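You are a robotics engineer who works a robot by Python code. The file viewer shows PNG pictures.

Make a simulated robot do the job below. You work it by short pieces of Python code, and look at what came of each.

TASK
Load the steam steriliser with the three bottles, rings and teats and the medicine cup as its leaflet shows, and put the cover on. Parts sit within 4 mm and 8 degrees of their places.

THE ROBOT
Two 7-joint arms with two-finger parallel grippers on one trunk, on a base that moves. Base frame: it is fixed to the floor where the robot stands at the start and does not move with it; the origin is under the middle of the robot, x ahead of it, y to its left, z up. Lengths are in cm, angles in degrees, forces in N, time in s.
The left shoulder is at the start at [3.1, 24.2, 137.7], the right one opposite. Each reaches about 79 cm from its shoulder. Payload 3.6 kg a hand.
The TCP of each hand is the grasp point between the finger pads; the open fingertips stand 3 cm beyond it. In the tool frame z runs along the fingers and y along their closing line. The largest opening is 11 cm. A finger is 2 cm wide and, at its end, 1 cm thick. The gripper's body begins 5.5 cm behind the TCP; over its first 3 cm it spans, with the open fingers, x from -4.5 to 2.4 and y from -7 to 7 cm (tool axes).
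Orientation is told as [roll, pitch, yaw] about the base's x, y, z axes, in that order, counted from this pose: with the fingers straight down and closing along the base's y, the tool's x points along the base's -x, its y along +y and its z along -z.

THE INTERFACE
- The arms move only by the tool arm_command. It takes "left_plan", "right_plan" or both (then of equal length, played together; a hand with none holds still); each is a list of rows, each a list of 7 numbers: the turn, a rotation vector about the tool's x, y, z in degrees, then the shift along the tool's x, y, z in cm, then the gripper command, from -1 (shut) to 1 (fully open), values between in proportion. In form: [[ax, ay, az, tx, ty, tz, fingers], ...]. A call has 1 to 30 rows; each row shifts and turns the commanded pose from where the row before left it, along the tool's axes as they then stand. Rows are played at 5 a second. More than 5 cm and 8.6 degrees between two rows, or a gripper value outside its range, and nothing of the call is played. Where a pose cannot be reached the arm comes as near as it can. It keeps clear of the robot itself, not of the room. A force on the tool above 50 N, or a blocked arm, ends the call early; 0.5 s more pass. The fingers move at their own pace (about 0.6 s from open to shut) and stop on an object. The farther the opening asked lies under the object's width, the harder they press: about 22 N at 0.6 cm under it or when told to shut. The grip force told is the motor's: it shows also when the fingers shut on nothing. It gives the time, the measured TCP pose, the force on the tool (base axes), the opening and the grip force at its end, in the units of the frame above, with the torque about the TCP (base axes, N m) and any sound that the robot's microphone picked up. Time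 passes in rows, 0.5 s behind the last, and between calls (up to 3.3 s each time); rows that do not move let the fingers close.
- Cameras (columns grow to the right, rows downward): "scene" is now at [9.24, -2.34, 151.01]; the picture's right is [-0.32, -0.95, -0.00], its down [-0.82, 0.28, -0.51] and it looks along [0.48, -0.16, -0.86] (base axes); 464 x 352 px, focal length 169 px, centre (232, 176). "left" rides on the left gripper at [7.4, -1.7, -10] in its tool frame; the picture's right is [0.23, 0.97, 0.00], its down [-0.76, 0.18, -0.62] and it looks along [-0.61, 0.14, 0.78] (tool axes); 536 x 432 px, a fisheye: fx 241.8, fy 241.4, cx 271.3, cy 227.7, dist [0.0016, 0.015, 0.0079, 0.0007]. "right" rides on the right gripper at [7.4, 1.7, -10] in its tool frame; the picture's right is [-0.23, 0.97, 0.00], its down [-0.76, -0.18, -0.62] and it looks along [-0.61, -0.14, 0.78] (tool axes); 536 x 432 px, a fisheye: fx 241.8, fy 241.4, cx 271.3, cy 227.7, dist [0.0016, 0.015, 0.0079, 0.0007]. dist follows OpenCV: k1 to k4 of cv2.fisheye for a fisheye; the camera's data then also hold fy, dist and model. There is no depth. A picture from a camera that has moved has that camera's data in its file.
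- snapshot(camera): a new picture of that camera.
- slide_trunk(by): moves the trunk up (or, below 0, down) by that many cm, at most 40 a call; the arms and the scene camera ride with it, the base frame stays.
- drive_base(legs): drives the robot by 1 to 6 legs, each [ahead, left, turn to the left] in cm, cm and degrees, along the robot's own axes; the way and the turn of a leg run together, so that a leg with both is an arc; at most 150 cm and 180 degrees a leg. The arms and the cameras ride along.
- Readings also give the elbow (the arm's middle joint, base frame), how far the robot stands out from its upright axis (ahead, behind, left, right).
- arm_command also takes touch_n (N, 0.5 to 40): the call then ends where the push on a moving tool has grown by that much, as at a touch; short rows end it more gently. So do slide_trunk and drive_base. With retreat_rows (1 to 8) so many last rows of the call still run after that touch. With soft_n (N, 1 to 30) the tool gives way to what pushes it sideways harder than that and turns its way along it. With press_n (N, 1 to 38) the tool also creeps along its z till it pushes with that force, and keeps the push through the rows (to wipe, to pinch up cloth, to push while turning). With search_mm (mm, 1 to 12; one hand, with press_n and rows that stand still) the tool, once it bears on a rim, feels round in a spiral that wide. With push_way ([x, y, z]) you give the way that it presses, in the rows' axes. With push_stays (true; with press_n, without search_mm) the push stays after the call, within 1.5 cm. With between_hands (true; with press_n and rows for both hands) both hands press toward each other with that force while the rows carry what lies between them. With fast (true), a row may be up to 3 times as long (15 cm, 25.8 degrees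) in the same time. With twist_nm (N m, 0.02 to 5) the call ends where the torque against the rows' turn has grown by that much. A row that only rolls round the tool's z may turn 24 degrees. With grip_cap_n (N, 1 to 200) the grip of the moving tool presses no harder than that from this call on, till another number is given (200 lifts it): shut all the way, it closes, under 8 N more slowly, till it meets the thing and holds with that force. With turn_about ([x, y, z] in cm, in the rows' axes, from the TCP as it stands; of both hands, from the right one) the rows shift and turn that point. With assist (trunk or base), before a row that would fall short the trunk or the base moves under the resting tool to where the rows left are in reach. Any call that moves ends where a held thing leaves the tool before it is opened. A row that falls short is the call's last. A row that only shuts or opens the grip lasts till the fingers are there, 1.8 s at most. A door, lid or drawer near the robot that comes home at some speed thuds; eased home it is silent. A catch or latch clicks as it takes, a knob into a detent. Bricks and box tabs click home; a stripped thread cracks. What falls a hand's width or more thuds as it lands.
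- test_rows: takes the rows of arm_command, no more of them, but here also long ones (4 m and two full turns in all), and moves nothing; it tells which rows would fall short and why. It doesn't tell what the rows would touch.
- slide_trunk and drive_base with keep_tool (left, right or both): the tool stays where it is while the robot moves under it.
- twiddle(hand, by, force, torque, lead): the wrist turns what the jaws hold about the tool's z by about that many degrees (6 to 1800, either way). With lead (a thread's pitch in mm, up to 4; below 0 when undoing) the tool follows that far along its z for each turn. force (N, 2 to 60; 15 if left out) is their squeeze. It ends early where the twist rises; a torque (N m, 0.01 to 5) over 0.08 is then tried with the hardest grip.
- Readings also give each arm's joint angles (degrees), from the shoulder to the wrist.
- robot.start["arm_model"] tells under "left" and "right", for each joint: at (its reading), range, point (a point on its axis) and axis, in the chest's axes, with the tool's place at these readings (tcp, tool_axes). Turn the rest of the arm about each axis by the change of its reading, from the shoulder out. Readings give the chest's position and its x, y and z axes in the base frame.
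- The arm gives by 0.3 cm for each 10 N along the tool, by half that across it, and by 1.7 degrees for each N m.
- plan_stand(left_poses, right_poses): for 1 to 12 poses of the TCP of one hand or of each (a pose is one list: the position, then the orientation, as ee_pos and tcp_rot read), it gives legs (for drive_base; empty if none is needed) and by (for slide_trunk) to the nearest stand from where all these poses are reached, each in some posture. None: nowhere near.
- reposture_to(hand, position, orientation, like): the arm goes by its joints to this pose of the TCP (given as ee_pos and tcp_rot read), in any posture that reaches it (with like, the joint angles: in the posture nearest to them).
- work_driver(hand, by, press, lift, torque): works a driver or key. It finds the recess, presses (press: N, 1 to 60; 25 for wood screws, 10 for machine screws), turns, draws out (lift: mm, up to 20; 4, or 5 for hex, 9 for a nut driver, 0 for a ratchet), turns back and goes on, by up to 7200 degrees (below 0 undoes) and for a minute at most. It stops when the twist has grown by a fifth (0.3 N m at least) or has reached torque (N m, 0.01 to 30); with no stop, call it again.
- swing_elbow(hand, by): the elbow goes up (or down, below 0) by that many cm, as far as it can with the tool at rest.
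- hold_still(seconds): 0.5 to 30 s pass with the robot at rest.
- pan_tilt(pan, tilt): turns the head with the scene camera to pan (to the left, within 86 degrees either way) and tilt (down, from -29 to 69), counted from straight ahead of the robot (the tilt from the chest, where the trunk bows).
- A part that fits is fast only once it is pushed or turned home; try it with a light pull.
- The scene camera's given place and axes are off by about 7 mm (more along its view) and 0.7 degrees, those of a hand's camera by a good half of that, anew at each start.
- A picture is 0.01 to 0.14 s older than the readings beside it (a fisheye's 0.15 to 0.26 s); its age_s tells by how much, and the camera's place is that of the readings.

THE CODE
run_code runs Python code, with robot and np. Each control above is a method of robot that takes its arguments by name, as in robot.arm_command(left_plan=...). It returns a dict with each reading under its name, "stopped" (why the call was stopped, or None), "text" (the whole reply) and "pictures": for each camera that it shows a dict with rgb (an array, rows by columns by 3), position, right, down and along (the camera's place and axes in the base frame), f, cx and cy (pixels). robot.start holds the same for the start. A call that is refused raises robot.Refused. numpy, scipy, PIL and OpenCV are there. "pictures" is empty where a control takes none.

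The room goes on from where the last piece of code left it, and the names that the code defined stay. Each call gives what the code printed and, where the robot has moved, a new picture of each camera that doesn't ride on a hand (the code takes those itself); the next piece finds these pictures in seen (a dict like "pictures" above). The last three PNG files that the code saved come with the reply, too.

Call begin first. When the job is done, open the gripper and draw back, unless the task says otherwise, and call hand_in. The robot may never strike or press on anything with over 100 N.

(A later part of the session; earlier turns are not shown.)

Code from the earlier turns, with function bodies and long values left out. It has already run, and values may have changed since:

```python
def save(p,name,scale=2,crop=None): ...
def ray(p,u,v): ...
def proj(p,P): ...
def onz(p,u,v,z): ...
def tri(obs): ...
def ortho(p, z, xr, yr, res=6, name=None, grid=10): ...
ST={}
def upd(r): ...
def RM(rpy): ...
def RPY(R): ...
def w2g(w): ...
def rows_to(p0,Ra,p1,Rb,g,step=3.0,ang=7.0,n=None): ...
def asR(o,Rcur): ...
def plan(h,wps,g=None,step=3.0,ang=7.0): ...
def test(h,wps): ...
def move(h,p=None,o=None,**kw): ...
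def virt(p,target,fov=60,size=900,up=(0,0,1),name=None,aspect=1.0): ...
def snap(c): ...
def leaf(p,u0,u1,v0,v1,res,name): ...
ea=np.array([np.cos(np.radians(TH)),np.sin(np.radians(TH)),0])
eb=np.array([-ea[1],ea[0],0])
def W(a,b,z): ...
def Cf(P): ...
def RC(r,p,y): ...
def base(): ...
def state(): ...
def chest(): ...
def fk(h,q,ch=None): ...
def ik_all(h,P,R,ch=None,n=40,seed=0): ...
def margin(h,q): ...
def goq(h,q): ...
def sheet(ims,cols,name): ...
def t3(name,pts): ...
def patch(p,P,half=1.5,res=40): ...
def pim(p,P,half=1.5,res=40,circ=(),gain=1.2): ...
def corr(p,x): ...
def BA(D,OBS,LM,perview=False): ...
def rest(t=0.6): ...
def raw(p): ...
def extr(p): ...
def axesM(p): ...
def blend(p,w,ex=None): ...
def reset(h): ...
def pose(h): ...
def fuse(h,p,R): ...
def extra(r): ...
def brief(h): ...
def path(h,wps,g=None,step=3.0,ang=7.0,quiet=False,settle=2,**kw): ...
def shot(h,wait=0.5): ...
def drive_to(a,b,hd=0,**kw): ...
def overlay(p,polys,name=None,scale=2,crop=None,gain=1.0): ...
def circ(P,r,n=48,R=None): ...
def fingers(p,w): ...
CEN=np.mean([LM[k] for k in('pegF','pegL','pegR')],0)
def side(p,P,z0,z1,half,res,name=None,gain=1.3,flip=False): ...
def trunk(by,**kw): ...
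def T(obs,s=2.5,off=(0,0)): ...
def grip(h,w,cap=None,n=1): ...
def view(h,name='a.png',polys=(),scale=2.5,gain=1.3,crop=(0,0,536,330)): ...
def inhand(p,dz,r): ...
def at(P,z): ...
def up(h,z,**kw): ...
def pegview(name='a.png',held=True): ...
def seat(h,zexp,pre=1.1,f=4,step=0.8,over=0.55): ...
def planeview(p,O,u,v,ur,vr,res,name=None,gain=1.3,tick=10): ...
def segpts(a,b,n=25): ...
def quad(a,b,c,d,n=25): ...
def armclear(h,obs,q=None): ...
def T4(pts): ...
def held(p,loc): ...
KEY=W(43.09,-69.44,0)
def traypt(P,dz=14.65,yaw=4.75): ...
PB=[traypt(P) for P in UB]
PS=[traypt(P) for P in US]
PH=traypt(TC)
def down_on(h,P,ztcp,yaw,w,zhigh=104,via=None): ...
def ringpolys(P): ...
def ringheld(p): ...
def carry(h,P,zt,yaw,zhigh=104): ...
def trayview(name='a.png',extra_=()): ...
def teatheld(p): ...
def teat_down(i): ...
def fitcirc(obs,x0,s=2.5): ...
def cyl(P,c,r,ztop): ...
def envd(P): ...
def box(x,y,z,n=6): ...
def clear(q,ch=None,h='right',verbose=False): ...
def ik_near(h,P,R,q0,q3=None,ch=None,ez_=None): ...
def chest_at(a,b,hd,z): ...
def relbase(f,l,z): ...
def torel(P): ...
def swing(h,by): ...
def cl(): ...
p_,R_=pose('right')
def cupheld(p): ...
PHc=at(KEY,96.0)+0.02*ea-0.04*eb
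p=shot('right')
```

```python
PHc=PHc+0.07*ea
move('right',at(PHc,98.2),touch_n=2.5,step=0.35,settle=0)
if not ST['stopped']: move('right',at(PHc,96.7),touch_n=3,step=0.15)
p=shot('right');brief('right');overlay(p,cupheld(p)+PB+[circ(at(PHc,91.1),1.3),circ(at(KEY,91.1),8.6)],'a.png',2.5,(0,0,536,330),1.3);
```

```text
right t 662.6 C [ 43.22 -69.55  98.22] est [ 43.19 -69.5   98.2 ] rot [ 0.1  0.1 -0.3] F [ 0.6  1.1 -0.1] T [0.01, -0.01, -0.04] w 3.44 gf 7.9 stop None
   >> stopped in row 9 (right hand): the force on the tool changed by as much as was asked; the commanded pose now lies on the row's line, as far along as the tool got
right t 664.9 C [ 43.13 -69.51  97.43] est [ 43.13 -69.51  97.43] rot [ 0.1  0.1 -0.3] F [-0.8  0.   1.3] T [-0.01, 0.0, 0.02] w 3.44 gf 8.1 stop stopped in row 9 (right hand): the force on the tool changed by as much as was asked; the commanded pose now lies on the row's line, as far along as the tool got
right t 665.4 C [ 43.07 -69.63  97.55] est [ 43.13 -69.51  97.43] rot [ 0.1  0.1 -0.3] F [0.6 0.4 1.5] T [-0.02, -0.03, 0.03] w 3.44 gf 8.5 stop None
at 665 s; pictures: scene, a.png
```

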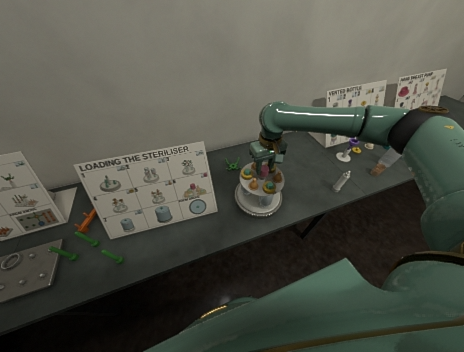

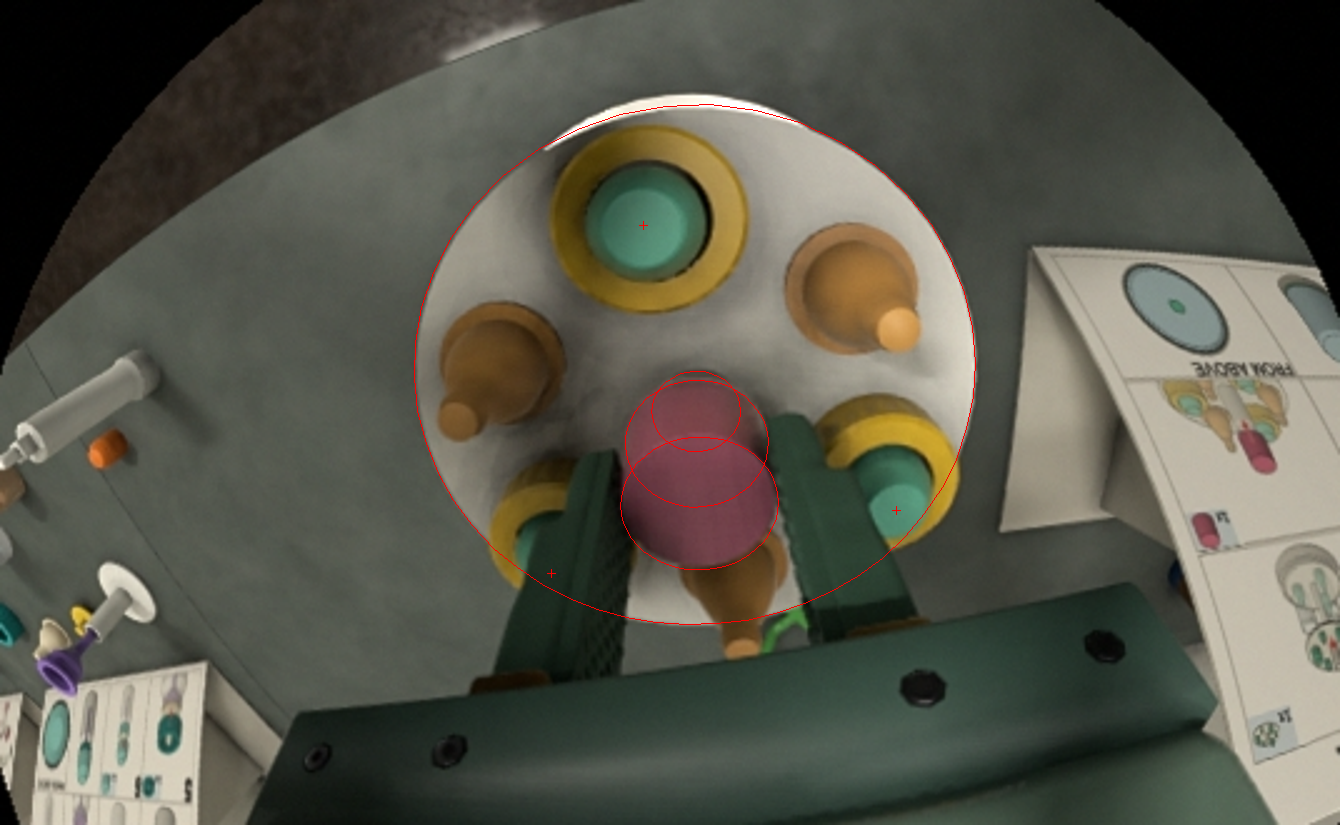

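```python
grip('right',4.6);up('right',101,step=1);up('right',106)
move('right',W(47,-69.4,106),RC(0,0,0),g=1)
V1=trayview('a.png',[circ(at(PHc,96.35),1.72)])
wp=[(W(32,-72,104),RC(0,-30,0)),(W(25,-76,94),RC(0,-60,20))]
if 'every row' in test('right',wp)['text']:
    path('right',wp);V2=shot('right');side(V2,CEN,75,100,12,44,'b.png')
```

```text
right t 665.9 C [ 43.09 -69.63  97.5 ] est [ 43.13 -69.51  97.43] rot [ 0.1  0.1 -0.3] F [ 0.3 -0.2 -0.8] T [0.02, 0.02, -0.04] w 4.55 gf 0.2 stop None
right t 667.2 C [ 43.05 -69.61 101.  ] est [ 43.09 -69.56 101.  ] rot [ 0.1  0.1 -0.3] F [ 0.2 -0.7  0.3] T [0.03, -0.01, 0.0] w 4.55 gf 0.1 stop None
right t 668.1 C [ 43.15 -69.59 106.04] est [ 43.11 -69.57 106.01] rot [ 0.1  0.1 -0.3] F [-0.4 -0.2  0.6] T [-0.02, -0.03, -0.04] w 4.55 gf 0.0 stop None
right t 669.0 C [ 46.98 -69.29 106.03] est [ 47.   -69.37 106.01] rot [ 0.  -0.1  0.3] F [-0.6  0.3  0.2] T [-0.02, -0.01, 0.02] w 11.02 gf 0.0 stop None
   >> right hand would fall short: row 7, 8, 9, 10, 11, 12, 13, 14 (row 7: joint 4 at its end (1 is at the shoulder); short by 0.4 cm and 1.0 degrees; another posture of the arm reaches the last pose; with assist the robot looks for a place from which the rows are in reach)
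at 670 s; pictures: scene, a.png
```

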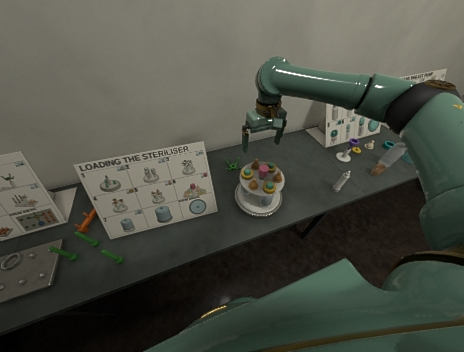

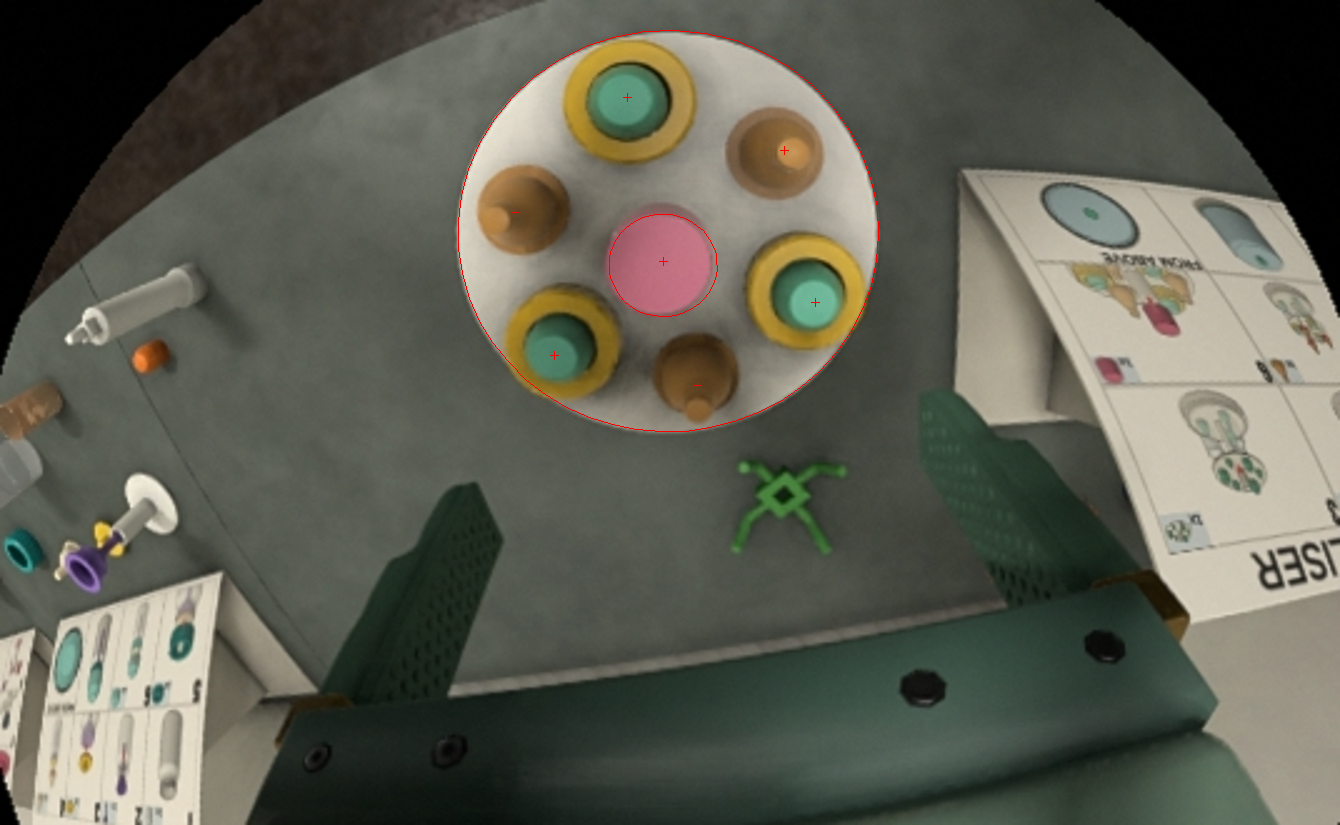

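```python
drive_to(-19,-42)
wp=[(W(28,-72,102),RC(0,-30,0)),(W(25,-74,93),RC(0,-60,12))]
if 'every row' in test('right',wp)['text']:
    path('right',wp);V2=shot('right');side(V2,CEN,75,100,12,44,'b.png')
    overlay(V2,[circ(at(CEN,79.3),10.3),circ(at(CEN,79.3),9.25),circ(at(CEN,80.3),8.9)],'c.png',5,(170,40,400,220),1.3)
```

```text
base [-19.22 -41.27   0.  ] stop None out [56.9, 29.8, 49.5, 51.8]
   >> every row is in reach
right t 674.2 C [ 24.94 -73.97  93.01] est [ 24.97 -73.98  93.  ] rot [  0.3 -59.8  11.8] F [ 0.   0.3 -0.4] T [0.03, -0.03, 0.01] w 11.02 gf 0.0 stop None
at 675 s; pictures: scene, b.png, c.png
```

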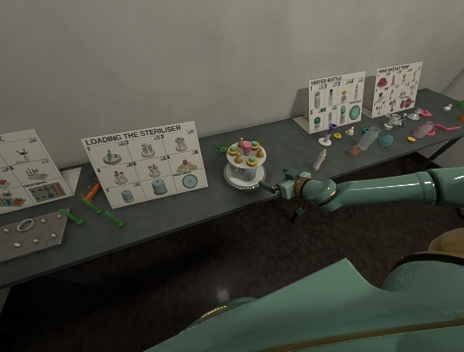

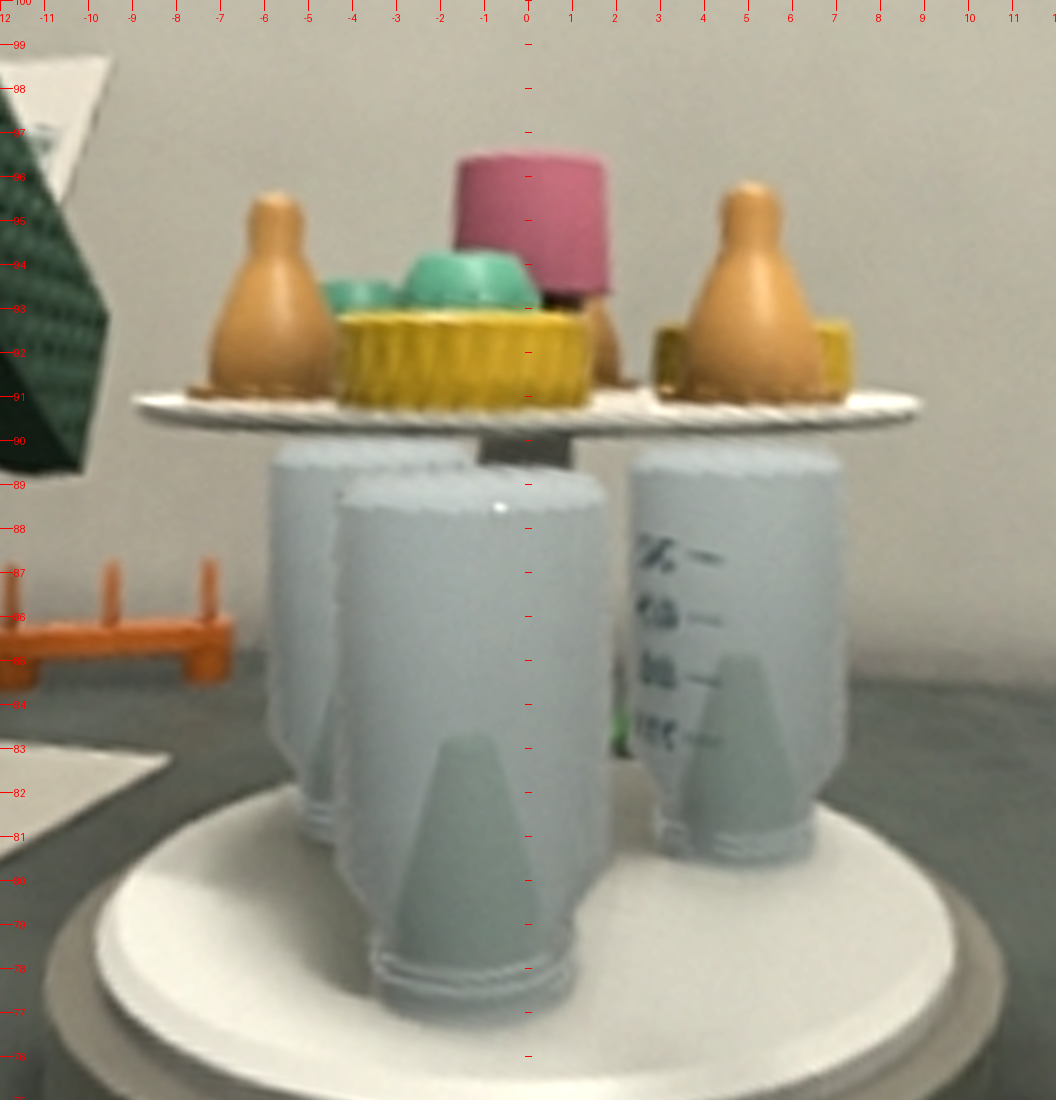

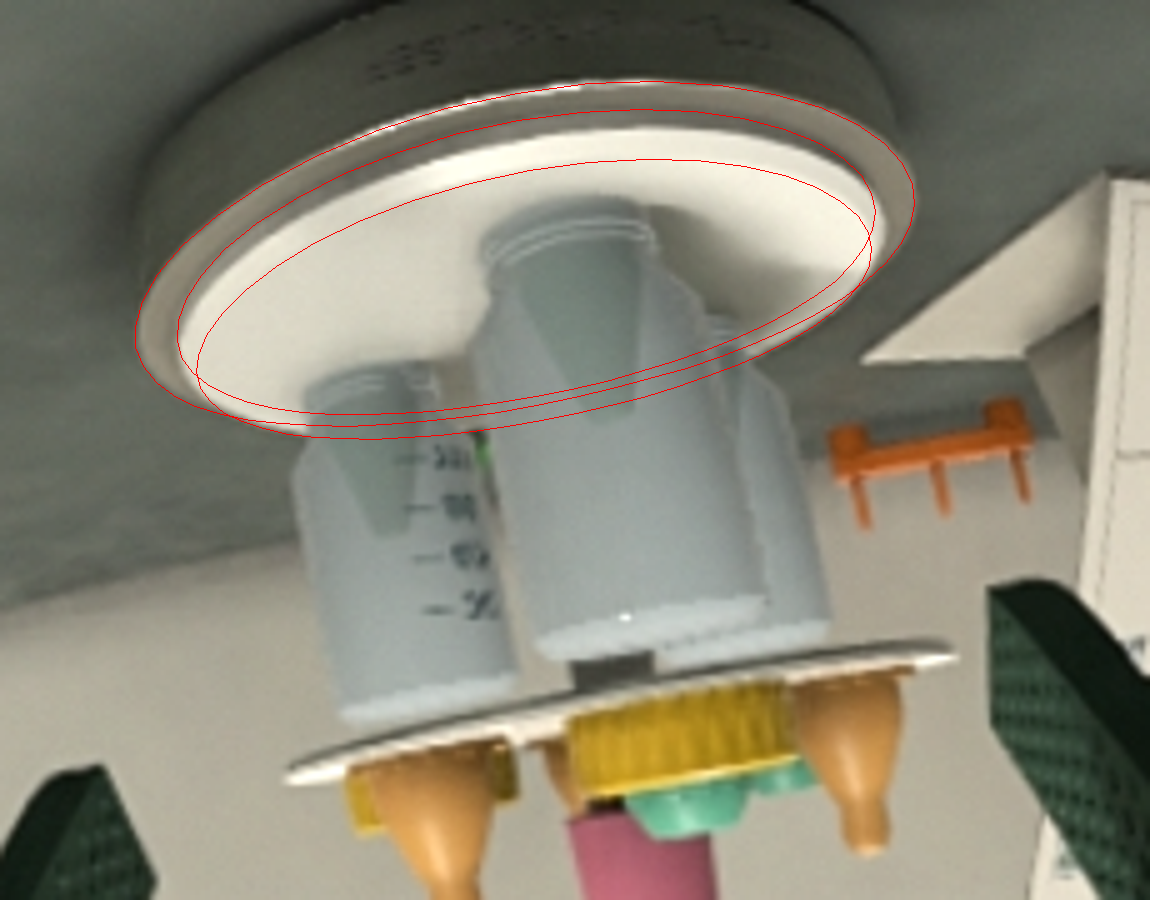

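```python
path('right',[(W(22,-74,104),RC(0,-30,5)),(W(20,-70,110),RC(0,0,0))])
trunk(11)
drive_to(-6,5,0);drive_to(-6,5,45);drive_to(-5,40,45)
r=upd(robot.pan_tilt(pan=-25,tilt=50));state()
G=[]
for (a,b,z,r_,p_,y_) in [(49,46,110,0,0,0),(44,44,108,0,0,70),(45,46,108,0,0,-30)]:
    wp=[(W(a,b,max(z,112)),RC(r_,p_,y_)),(W(a,b,z),None)]
    if 'every row' not in test('right',wp)['text']: continue
    path('right',wp,g=w2g(9));G.append(shot('right'))
for i,p in enumerate(G): overlay(p,[],'abc'[i]+'.png',2.5,(0,0,536,320),1.3)
```

```text
right t 677.1 C [ 19.97 -69.98 110.07] est [ 19.99 -69.99 110.02] rot [-0.4 -0.1  0. ] F [0.4 1.3 0.3] T [0.0, -0.03, 0.02] w 11.02 gf 0.2 stop None
left C [-25.2    0.43  69.01] rot [ 0.   0.  49.7] elbow [-31.89  -0.77 116.19] q [-41.2, 34.0, -18.2, 66.4, 40.9, -20.3, 57.1] w 11.04
right C [ 20. -70. 121.] rot [-0.4 -0.2  0. ] elbow [  1.32 -91.93 138.6 ] q [96.0, 62.1, -89.9, 118.0, 130.2, -113.1, 93.0] w 11.02
base [-19.17 -41.27   0.  ] chest [-17.84 -41.52 137.53] trunk [-48.7, 27.6] out [44.2, 29.8, 48.5, 56.9]
base [-5.61  4.35  0.1 ] stop None out [44.2, 30.4, 48.4, 57.0]
base [-6.25  4.3  44.8 ] stop None out [44.2, 31.1, 48.5, 56.9]
base [-5.03 40.32 45.  ] stop None out [44.3, 30.2, 48.6, 56.8]
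left C [-39.62  65.64  69.14] rot [-0.2 -0.1 94.6] elbow [-43.15  59.93 116.21] q [-41.2, 34.0, -18.1, 66.5, 40.9, -20.3, 57.2] w 11.04
right C [ 42.17  47.64 120.96] rot [-0.2 -0.3 45. ] elbow [ 44.66  19.05 138.4 ] q [96.0, 62.1, -89.9, 118.0, 130.2, -113.1, 93.0] w 11.02
base [-5.03 40.3  45.  ] chest [ -4.48  40.93 137.39] trunk [-48.8, 27.5] out [44.2, 30.2, 48.5, 56.9]
   >> every row is in reach
right t 693.0 C [ 49.1   45.85 110.05] est [ 49.05  45.93 110.03] rot [-0.1 -0.3  0.1] F [-0.1 -0.8  0.2] T [-0.03, 0.01, -0.01] w 9.0 gf 0.0 stop None
   >> every row is in reach
right t 696.4 C [ 43.97  43.98 108.09] est [ 43.99  43.99 108.03] rot [ 0.1 -0.1 70.2] F [0.3 0.2 0.6] T [-0.01, 0.03, -0.02] w 9.0 gf 0.1 stop None
   >> every row is in reach
right t 700.8 C [ 44.97  46.06 108.04] est [ 44.99  46.02 108.01] rot [ -0.2   0.2 -30. ] F [0.9 0.3 0.1] T [0.01, 0.01, -0.01] w 9.0 gf 0.1 stop None
at 701 s; pictures: scene, a.png, b.png, c.png
```

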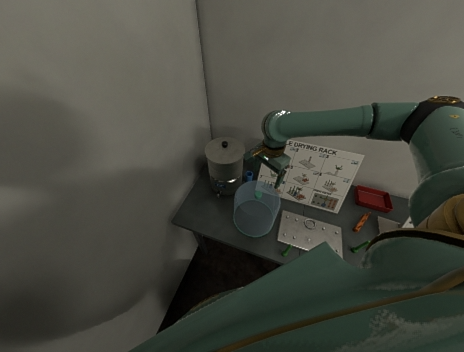

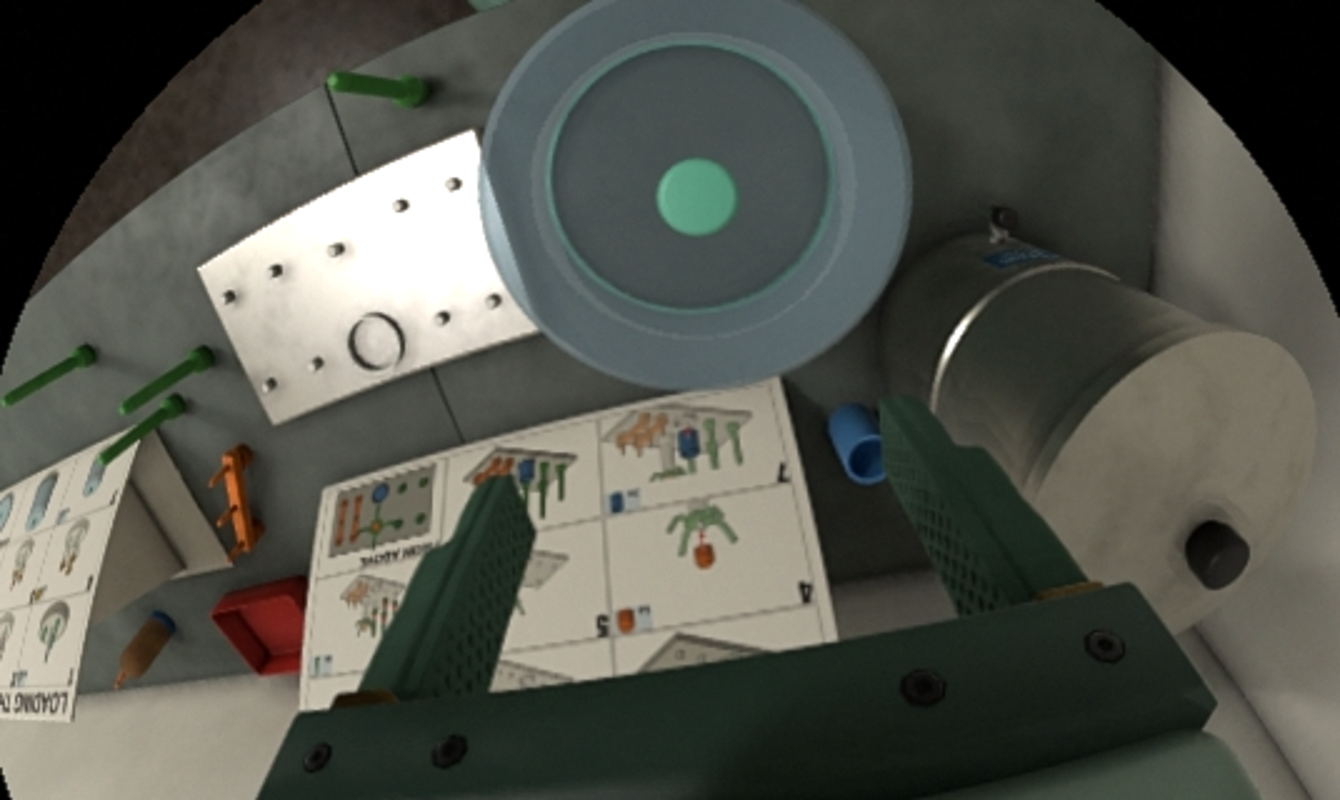

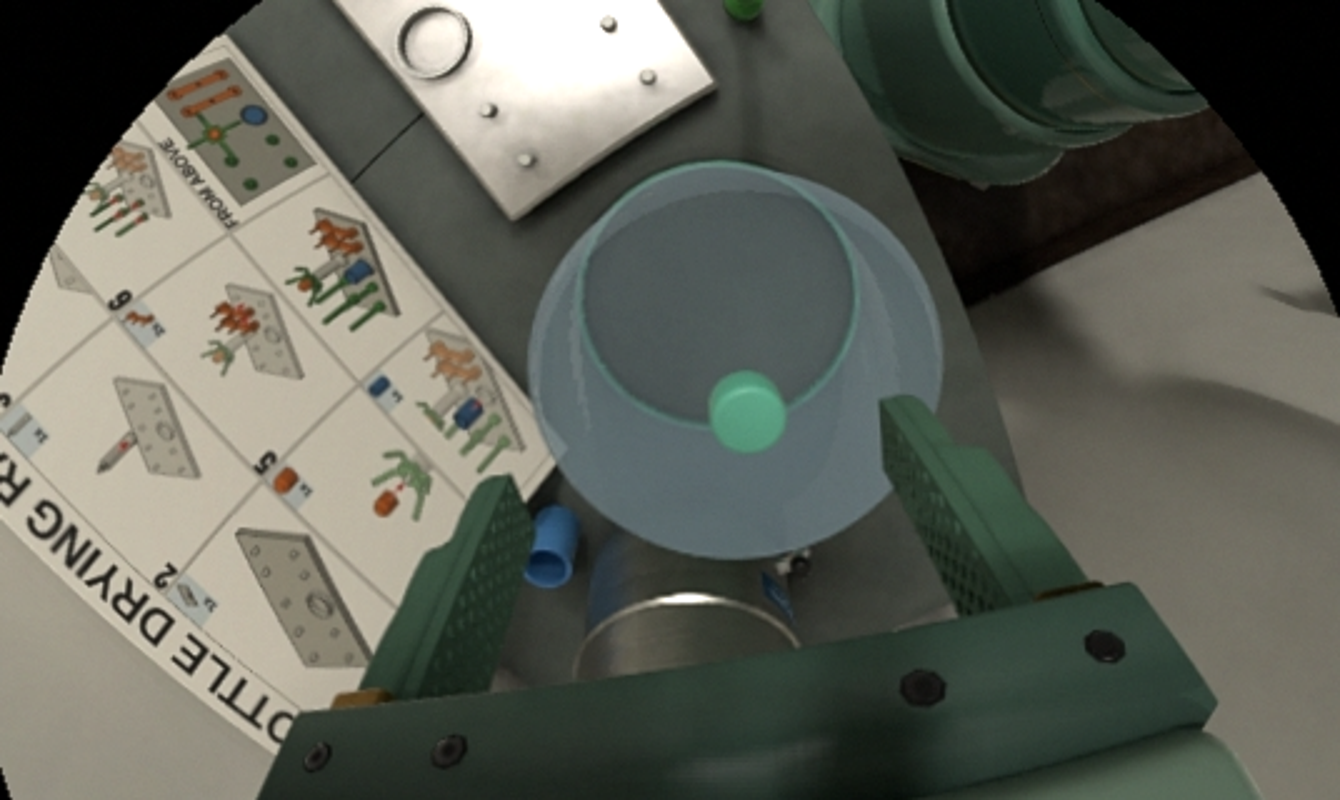

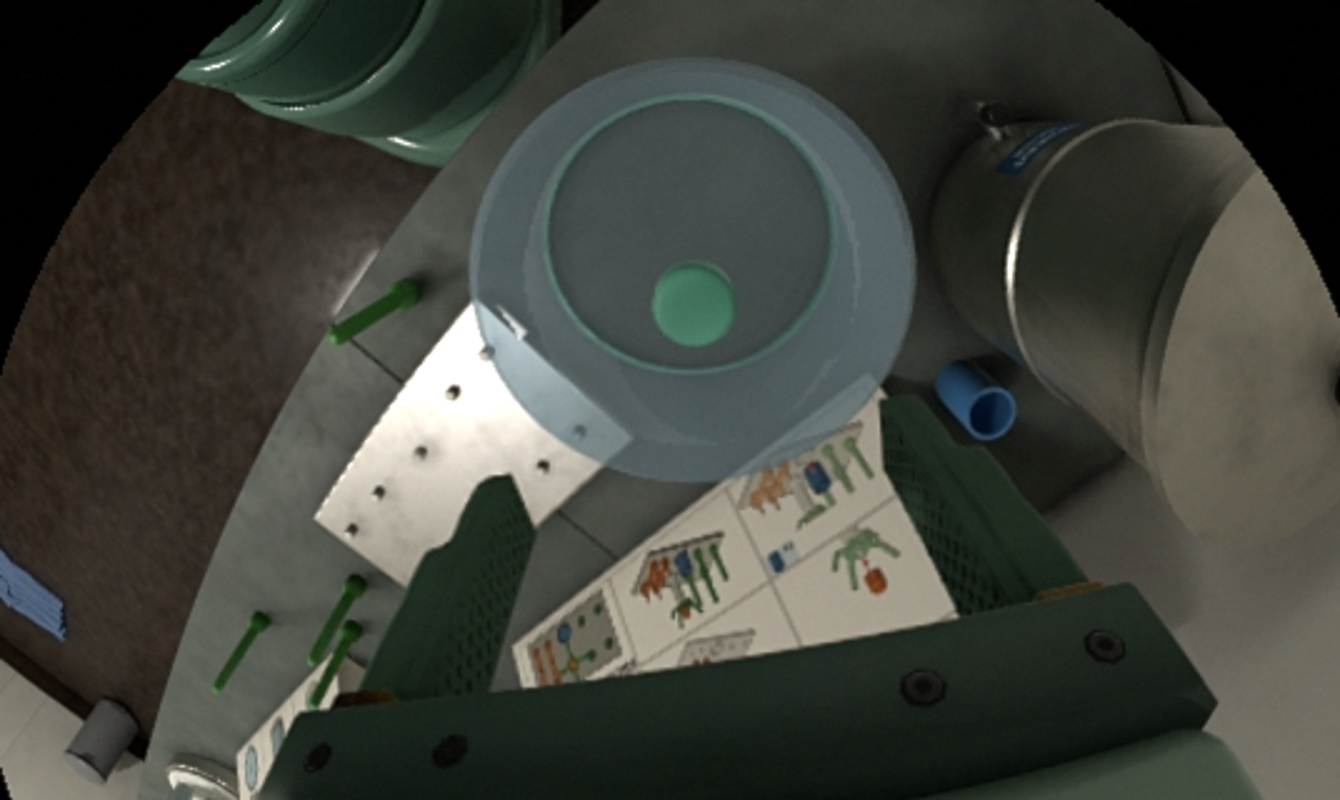

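```python
KN=T([(G[0],696,197),(G[1],747,416),(G[2],693,306)])
top=fitcirc([(G[0],u,v) for u,v in[(479,200),(530,325),(690,389),(850,322),(912,185)]]+[(G[1],u,v) for u,v in[(528,370),(600,510),(735,558),(943,355),(890,225)]]+[(G[2],u,v) for u,v in[(470,270),(540,115),(695,57),(860,130),(916,270),(690,482)]],np.r_[at(KN,94),9.7])
rim=fitcirc([(G[0],u,v) for u,v in[(550,178),(690,43),(833,178),(692,311)]]+[(G[1],u,v) for u,v in[(581,295),(720,161),(857,290),(690,426)]]+[(G[2],u,v) for u,v in[(547,232),(690,95),(835,230),(690,373)]],np.r_[at(KN,76),9.7])
sheet([pim(p,KN,2.2,90,(1.4,),1.2) for p in G]+[pim(p,at(KN,76.2),11,18,(9.45,9.75),1.4) for p in G],3,'a.png')
side(D_:=G[1],KN,90,100,4,60,'b.png');
```

```text
[43.53 47.33 96.26] [0.05, 0.03, 0.07]
[43.47 47.38 92.97] 9.424722866048468 [-0.09  0.14 -0.11 -0.25  0.06  0.05 -0.09  0.09 -0.02  0.23 -0.14 -0.11
 -0.05  0.05  0.15  0.08]
[43.55 47.48 76.23] 9.7346186085754 [-0.07  0.01 -0.02 -0.14 -0.15  0.25  0.03  0.03 -0.19 -0.04  0.08  0.22]
at 701 s; pictures: a.png, b.png
```

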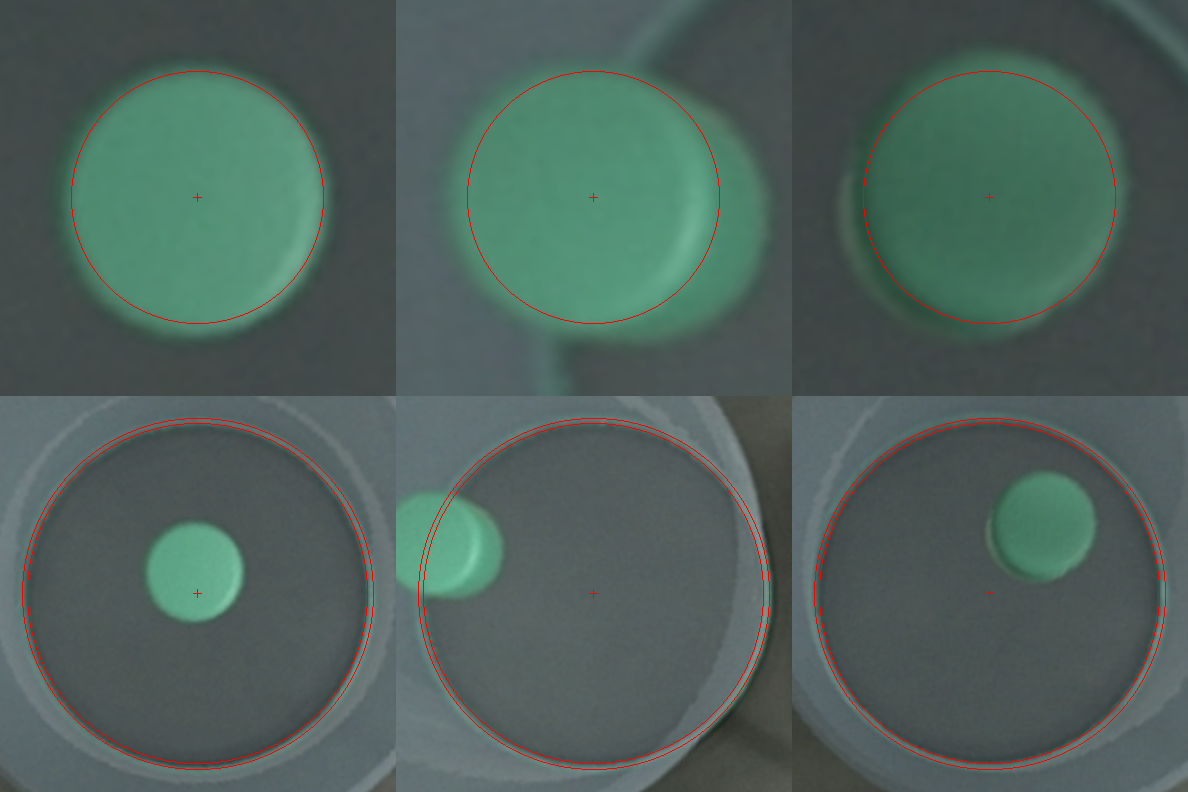

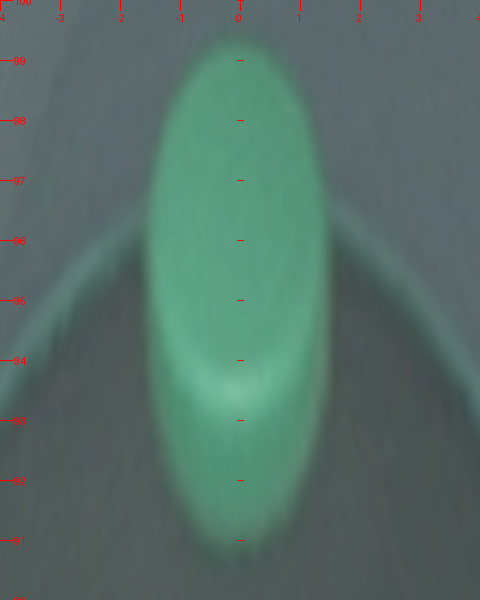

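```python
KN=W(43.54,47.37,96.35)
wp=[(W(42,40,108),RC(0,0,40)),(W(42,36,102),RC(0,-40,80))]
if 'every row' in test('right',wp)['text']:
    path('right',wp);p=shot('right');side(p,KN,88,100,11,60,'a.png');print(Cf(p['position']))
```

```text
>> every row is in reach
right t 705.5 C [ 42.09  36.01 101.95] est [ 42.02  36.   101.99] rot [ -0.4 -39.9  80.2] F [-0.5  0.2 -0.7] T [0.03, 0.02, 0.02] w 9.0 gf 0.1 stop None
[ 38.69  24.59 105.24]
at 706 s; pictures: scene, a.png
```

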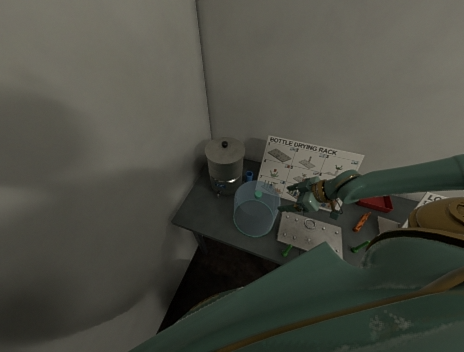

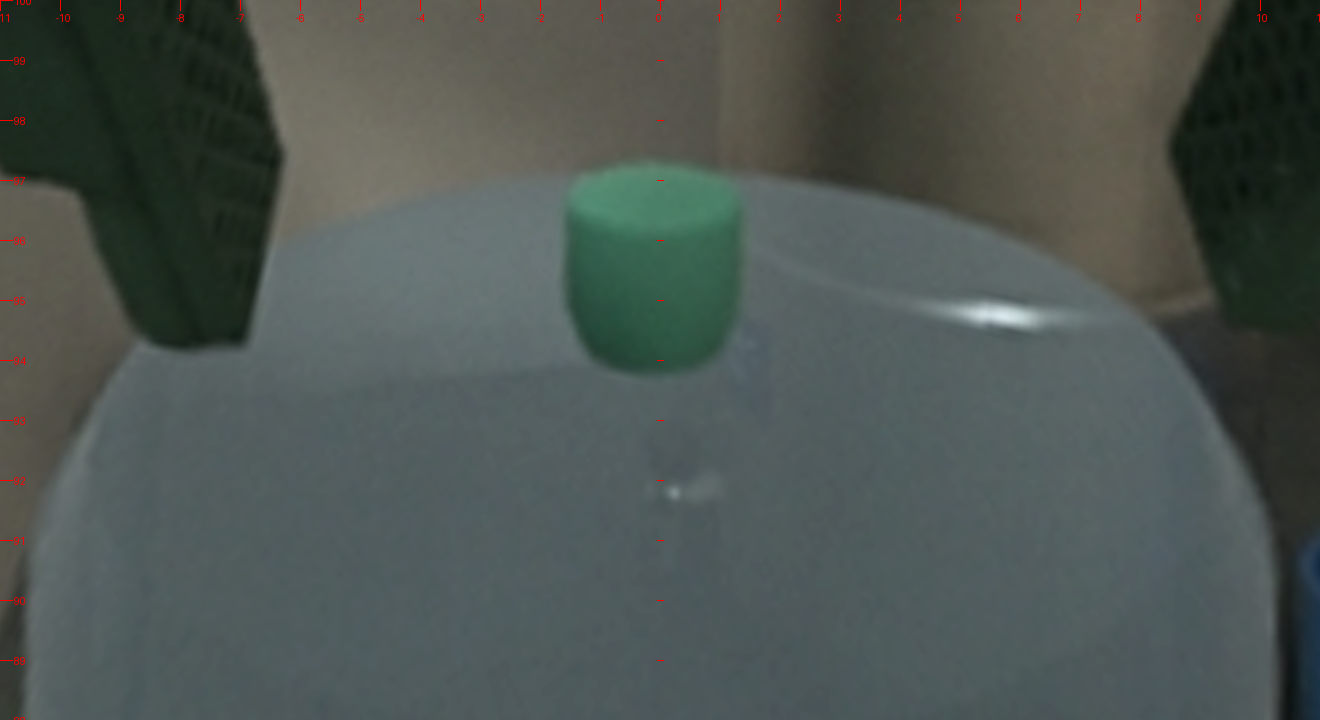

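```python
KN=W(43.54,47.42,96.65)
path('right',[(W(42,40,108),RC(0,0,50)),(at(KN,105),RC(0,0,45))],g=w2g(5.2))
move('right',at(KN,97.65),touch_n=3,step=0.7)
def covpolys(P,dz=0): return [circ(at(P,96.65+dz),1.4),circ(at(P,76.2+dz),9.45),circ(at(P,76.2+dz),9.75)]
p=view('right','a.png',covpolys(KN),2.5,1.4)
sheet([pim(p,KN,2.5,100,(1.5,),1.4),pim(p,at(KN,76.2),12.5,20,(9.45,9.75),1.6)],2,'b.png')
```

```text
right t 709.2 C [ 43.42  47.44 105.03] est [ 43.52  47.42 105.01] rot [ 0.   0.2 44.9] F [ 0.5  0.2 -0.2] T [-0.04, -0.01, -0.02] w 5.18 gf 0.0 stop None
right t 712.7 C [43.53 47.43 97.62] est [43.54 47.42 97.64] rot [-0.1  0.2 44.9] F [ 0.1 -0.8  0.1] T [0.02, 0.0, 0.01] w 5.18 gf 0.1 stop None
at 713 s; pictures: scene, a.png, b.png
```

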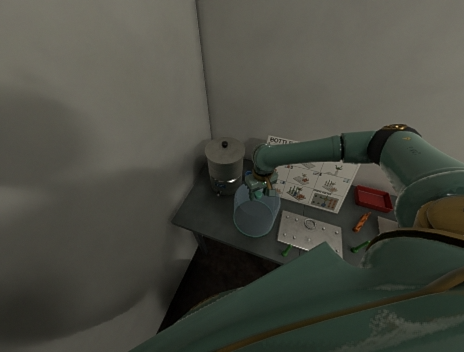

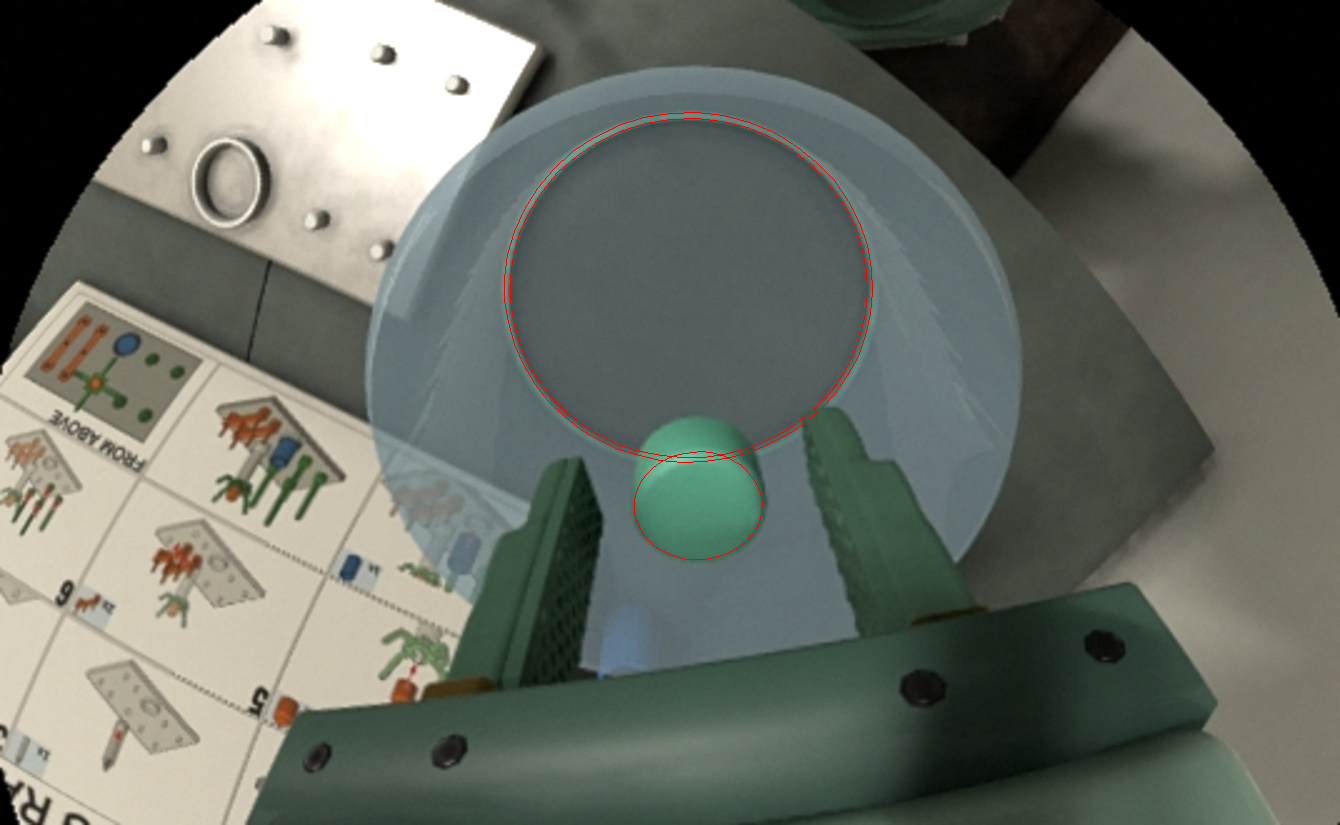

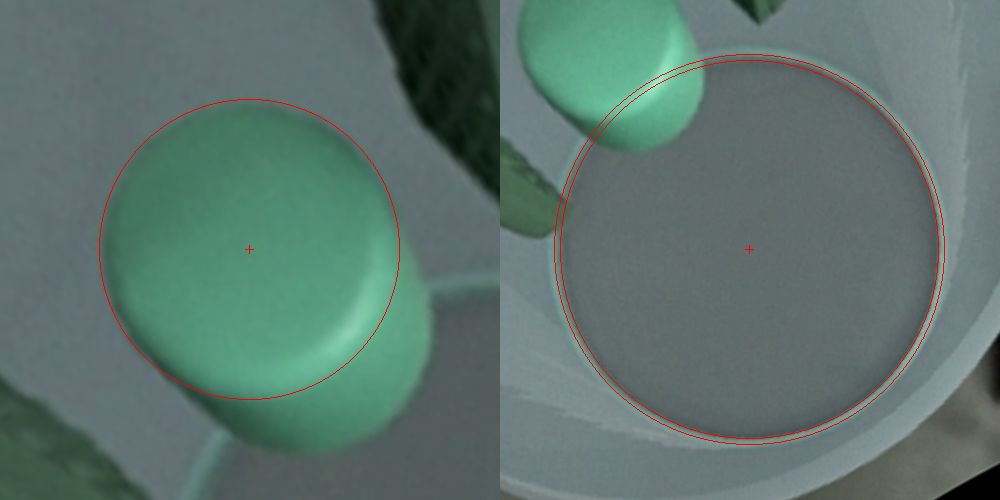

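```python
pg,Rg=p['tcp'],p['R'];COVloc=[(P-pg)@Rg for P in covpolys(KN)];PC0=p
grip('right',0,cap=28,n=2)
up('right',99.7,step=0.5)
rest(1.0);brief('right')
p=shot('right');overlay(p,held(p,COVloc),'a.png',2.5,(0,0,536,330),1.4);
```

```text
right t 714.0 C [43.56 47.42 97.62] est [43.54 47.42 97.64] rot [ 0.   0.2 44.9] F [-0.2  0.3  1.3] T [-0.18, 0.1, -0.01] w 2.87 gf 21.5 stop None
right t 715.5 C [43.56 47.48 99.65] est [43.54 47.43 99.69] rot [ 0.   0.2 44.9] F [ 0.4  0.5 -1.8] T [0.01, 0.0, 0.01] w 2.87 gf 22.1 stop None
right t 716.5 C [43.55 47.48 99.64] est [43.54 47.43 99.69] rot [-0.1  0.2 44.9] F [ 0.9  0.7 -2.5] T [0.03, -0.02, -0.02] w 2.87 gf 22.7 stop None
at 717 s; pictures: scene, a.png
```

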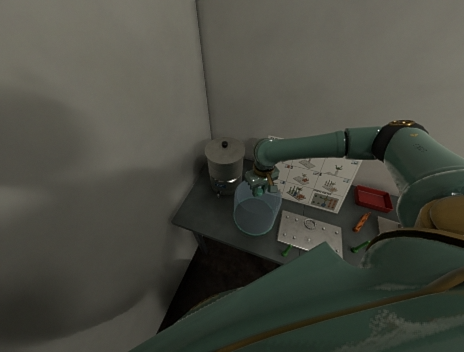

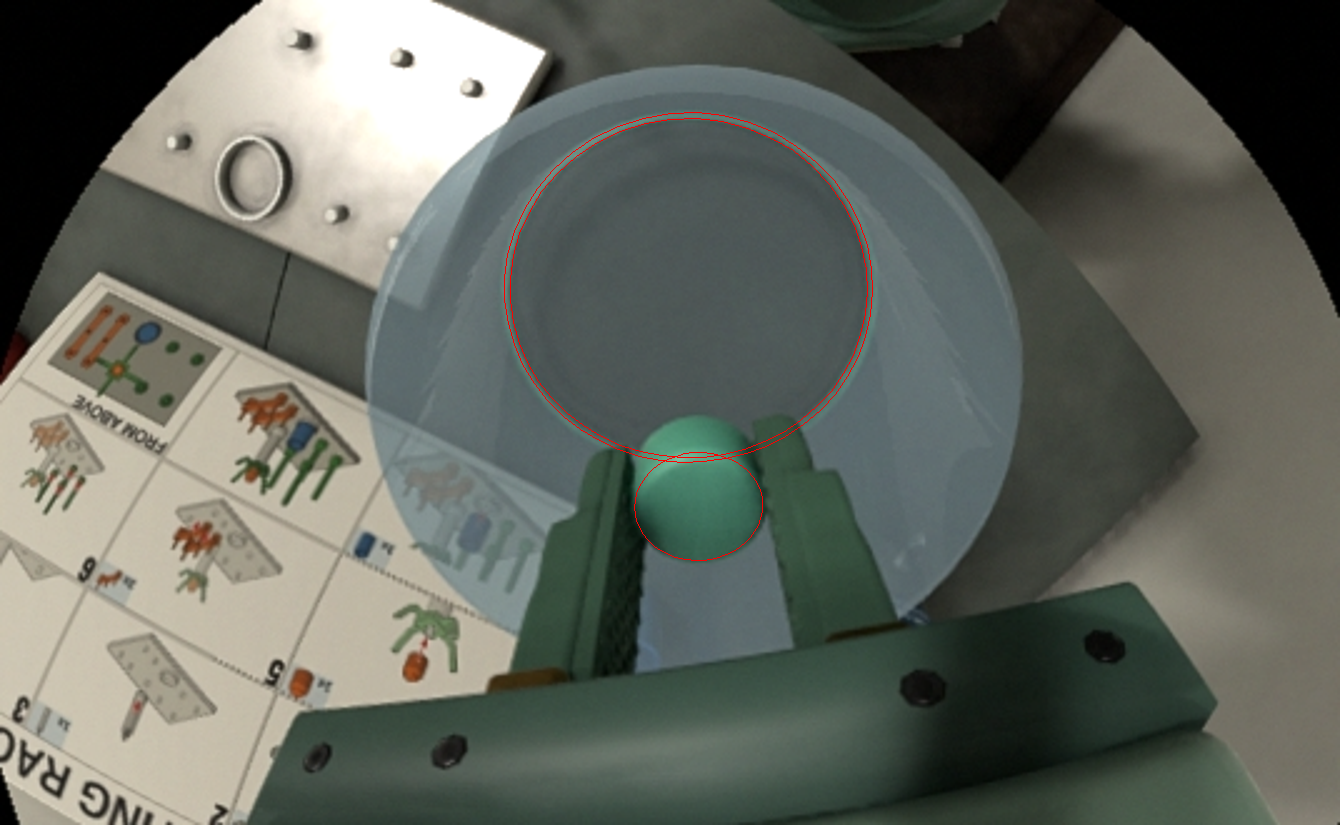

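```python
up('right',121.8,step=1.5)
drive_to(-8,6,45);drive_to(-8,6,0)
p=shot('right');overlay(p,held(p,COVloc),'a.png',2.5,(0,0,536,330),1.4);brief('right')
drive_to(-6,-42,0)
r=upd(robot.pan_tilt(pan=-25,tilt=45));state()
p=shot('right');overlay(p,held(p,COVloc),'b.png',2.5,(0,0,536,330),1.4);
```

```text
right t 720.5 C [ 43.5   47.48 121.62] est [ 43.53  47.44 121.76] rot [-0.1  0.2 44.9] F [ 0.3  0.4 -1.5] T [0.04, -0.01, 0.02] w 2.87 gf 22.0 stop None
base [-8.42  5.85 44.6 ] stop None out [45.3, 31.6, 48.6, 57.0]
base [-7.64  5.8   0.3 ] stop None out [45.3, 29.8, 48.5, 57.0]
right t 727.7 C [ 32.17 -23.09 121.65] est [ 32.18 -23.08 121.65] rot [-0.1  0.2  0.5] F [ 0.1  0.4 -2.8] T [0.02, -0.02, 0.01] w 2.87 gf 22.0 stop None
base [ -6.27 -41.96   0.1 ] stop None out [45.2, 29.8, 48.5, 57.1]
left C [-12.64   0.16  68.97] rot [-0.1  0.  49.9] elbow [-19.02  -1.31 116.44] q [-40.8, 33.9, -18.5, 65.8, 41.1, -20.0, 56.9] w 11.04
right C [ 33.37 -71.38 121.59] rot [-0.1  0.3  0.1] elbow [ 13.95 -92.6  139.23] q [96.7, 62.4, -90.0, 115.1, 131.7, -114.0, 90.4] w 2.87
base [ -6.26 -41.93   0.1 ] chest [ -5.19 -42.06 137.6 ] trunk [-49.0, 27.3] out [45.2, 29.8, 48.5, 57.0]
at 733 s; pictures: scene, a.png, b.png
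```

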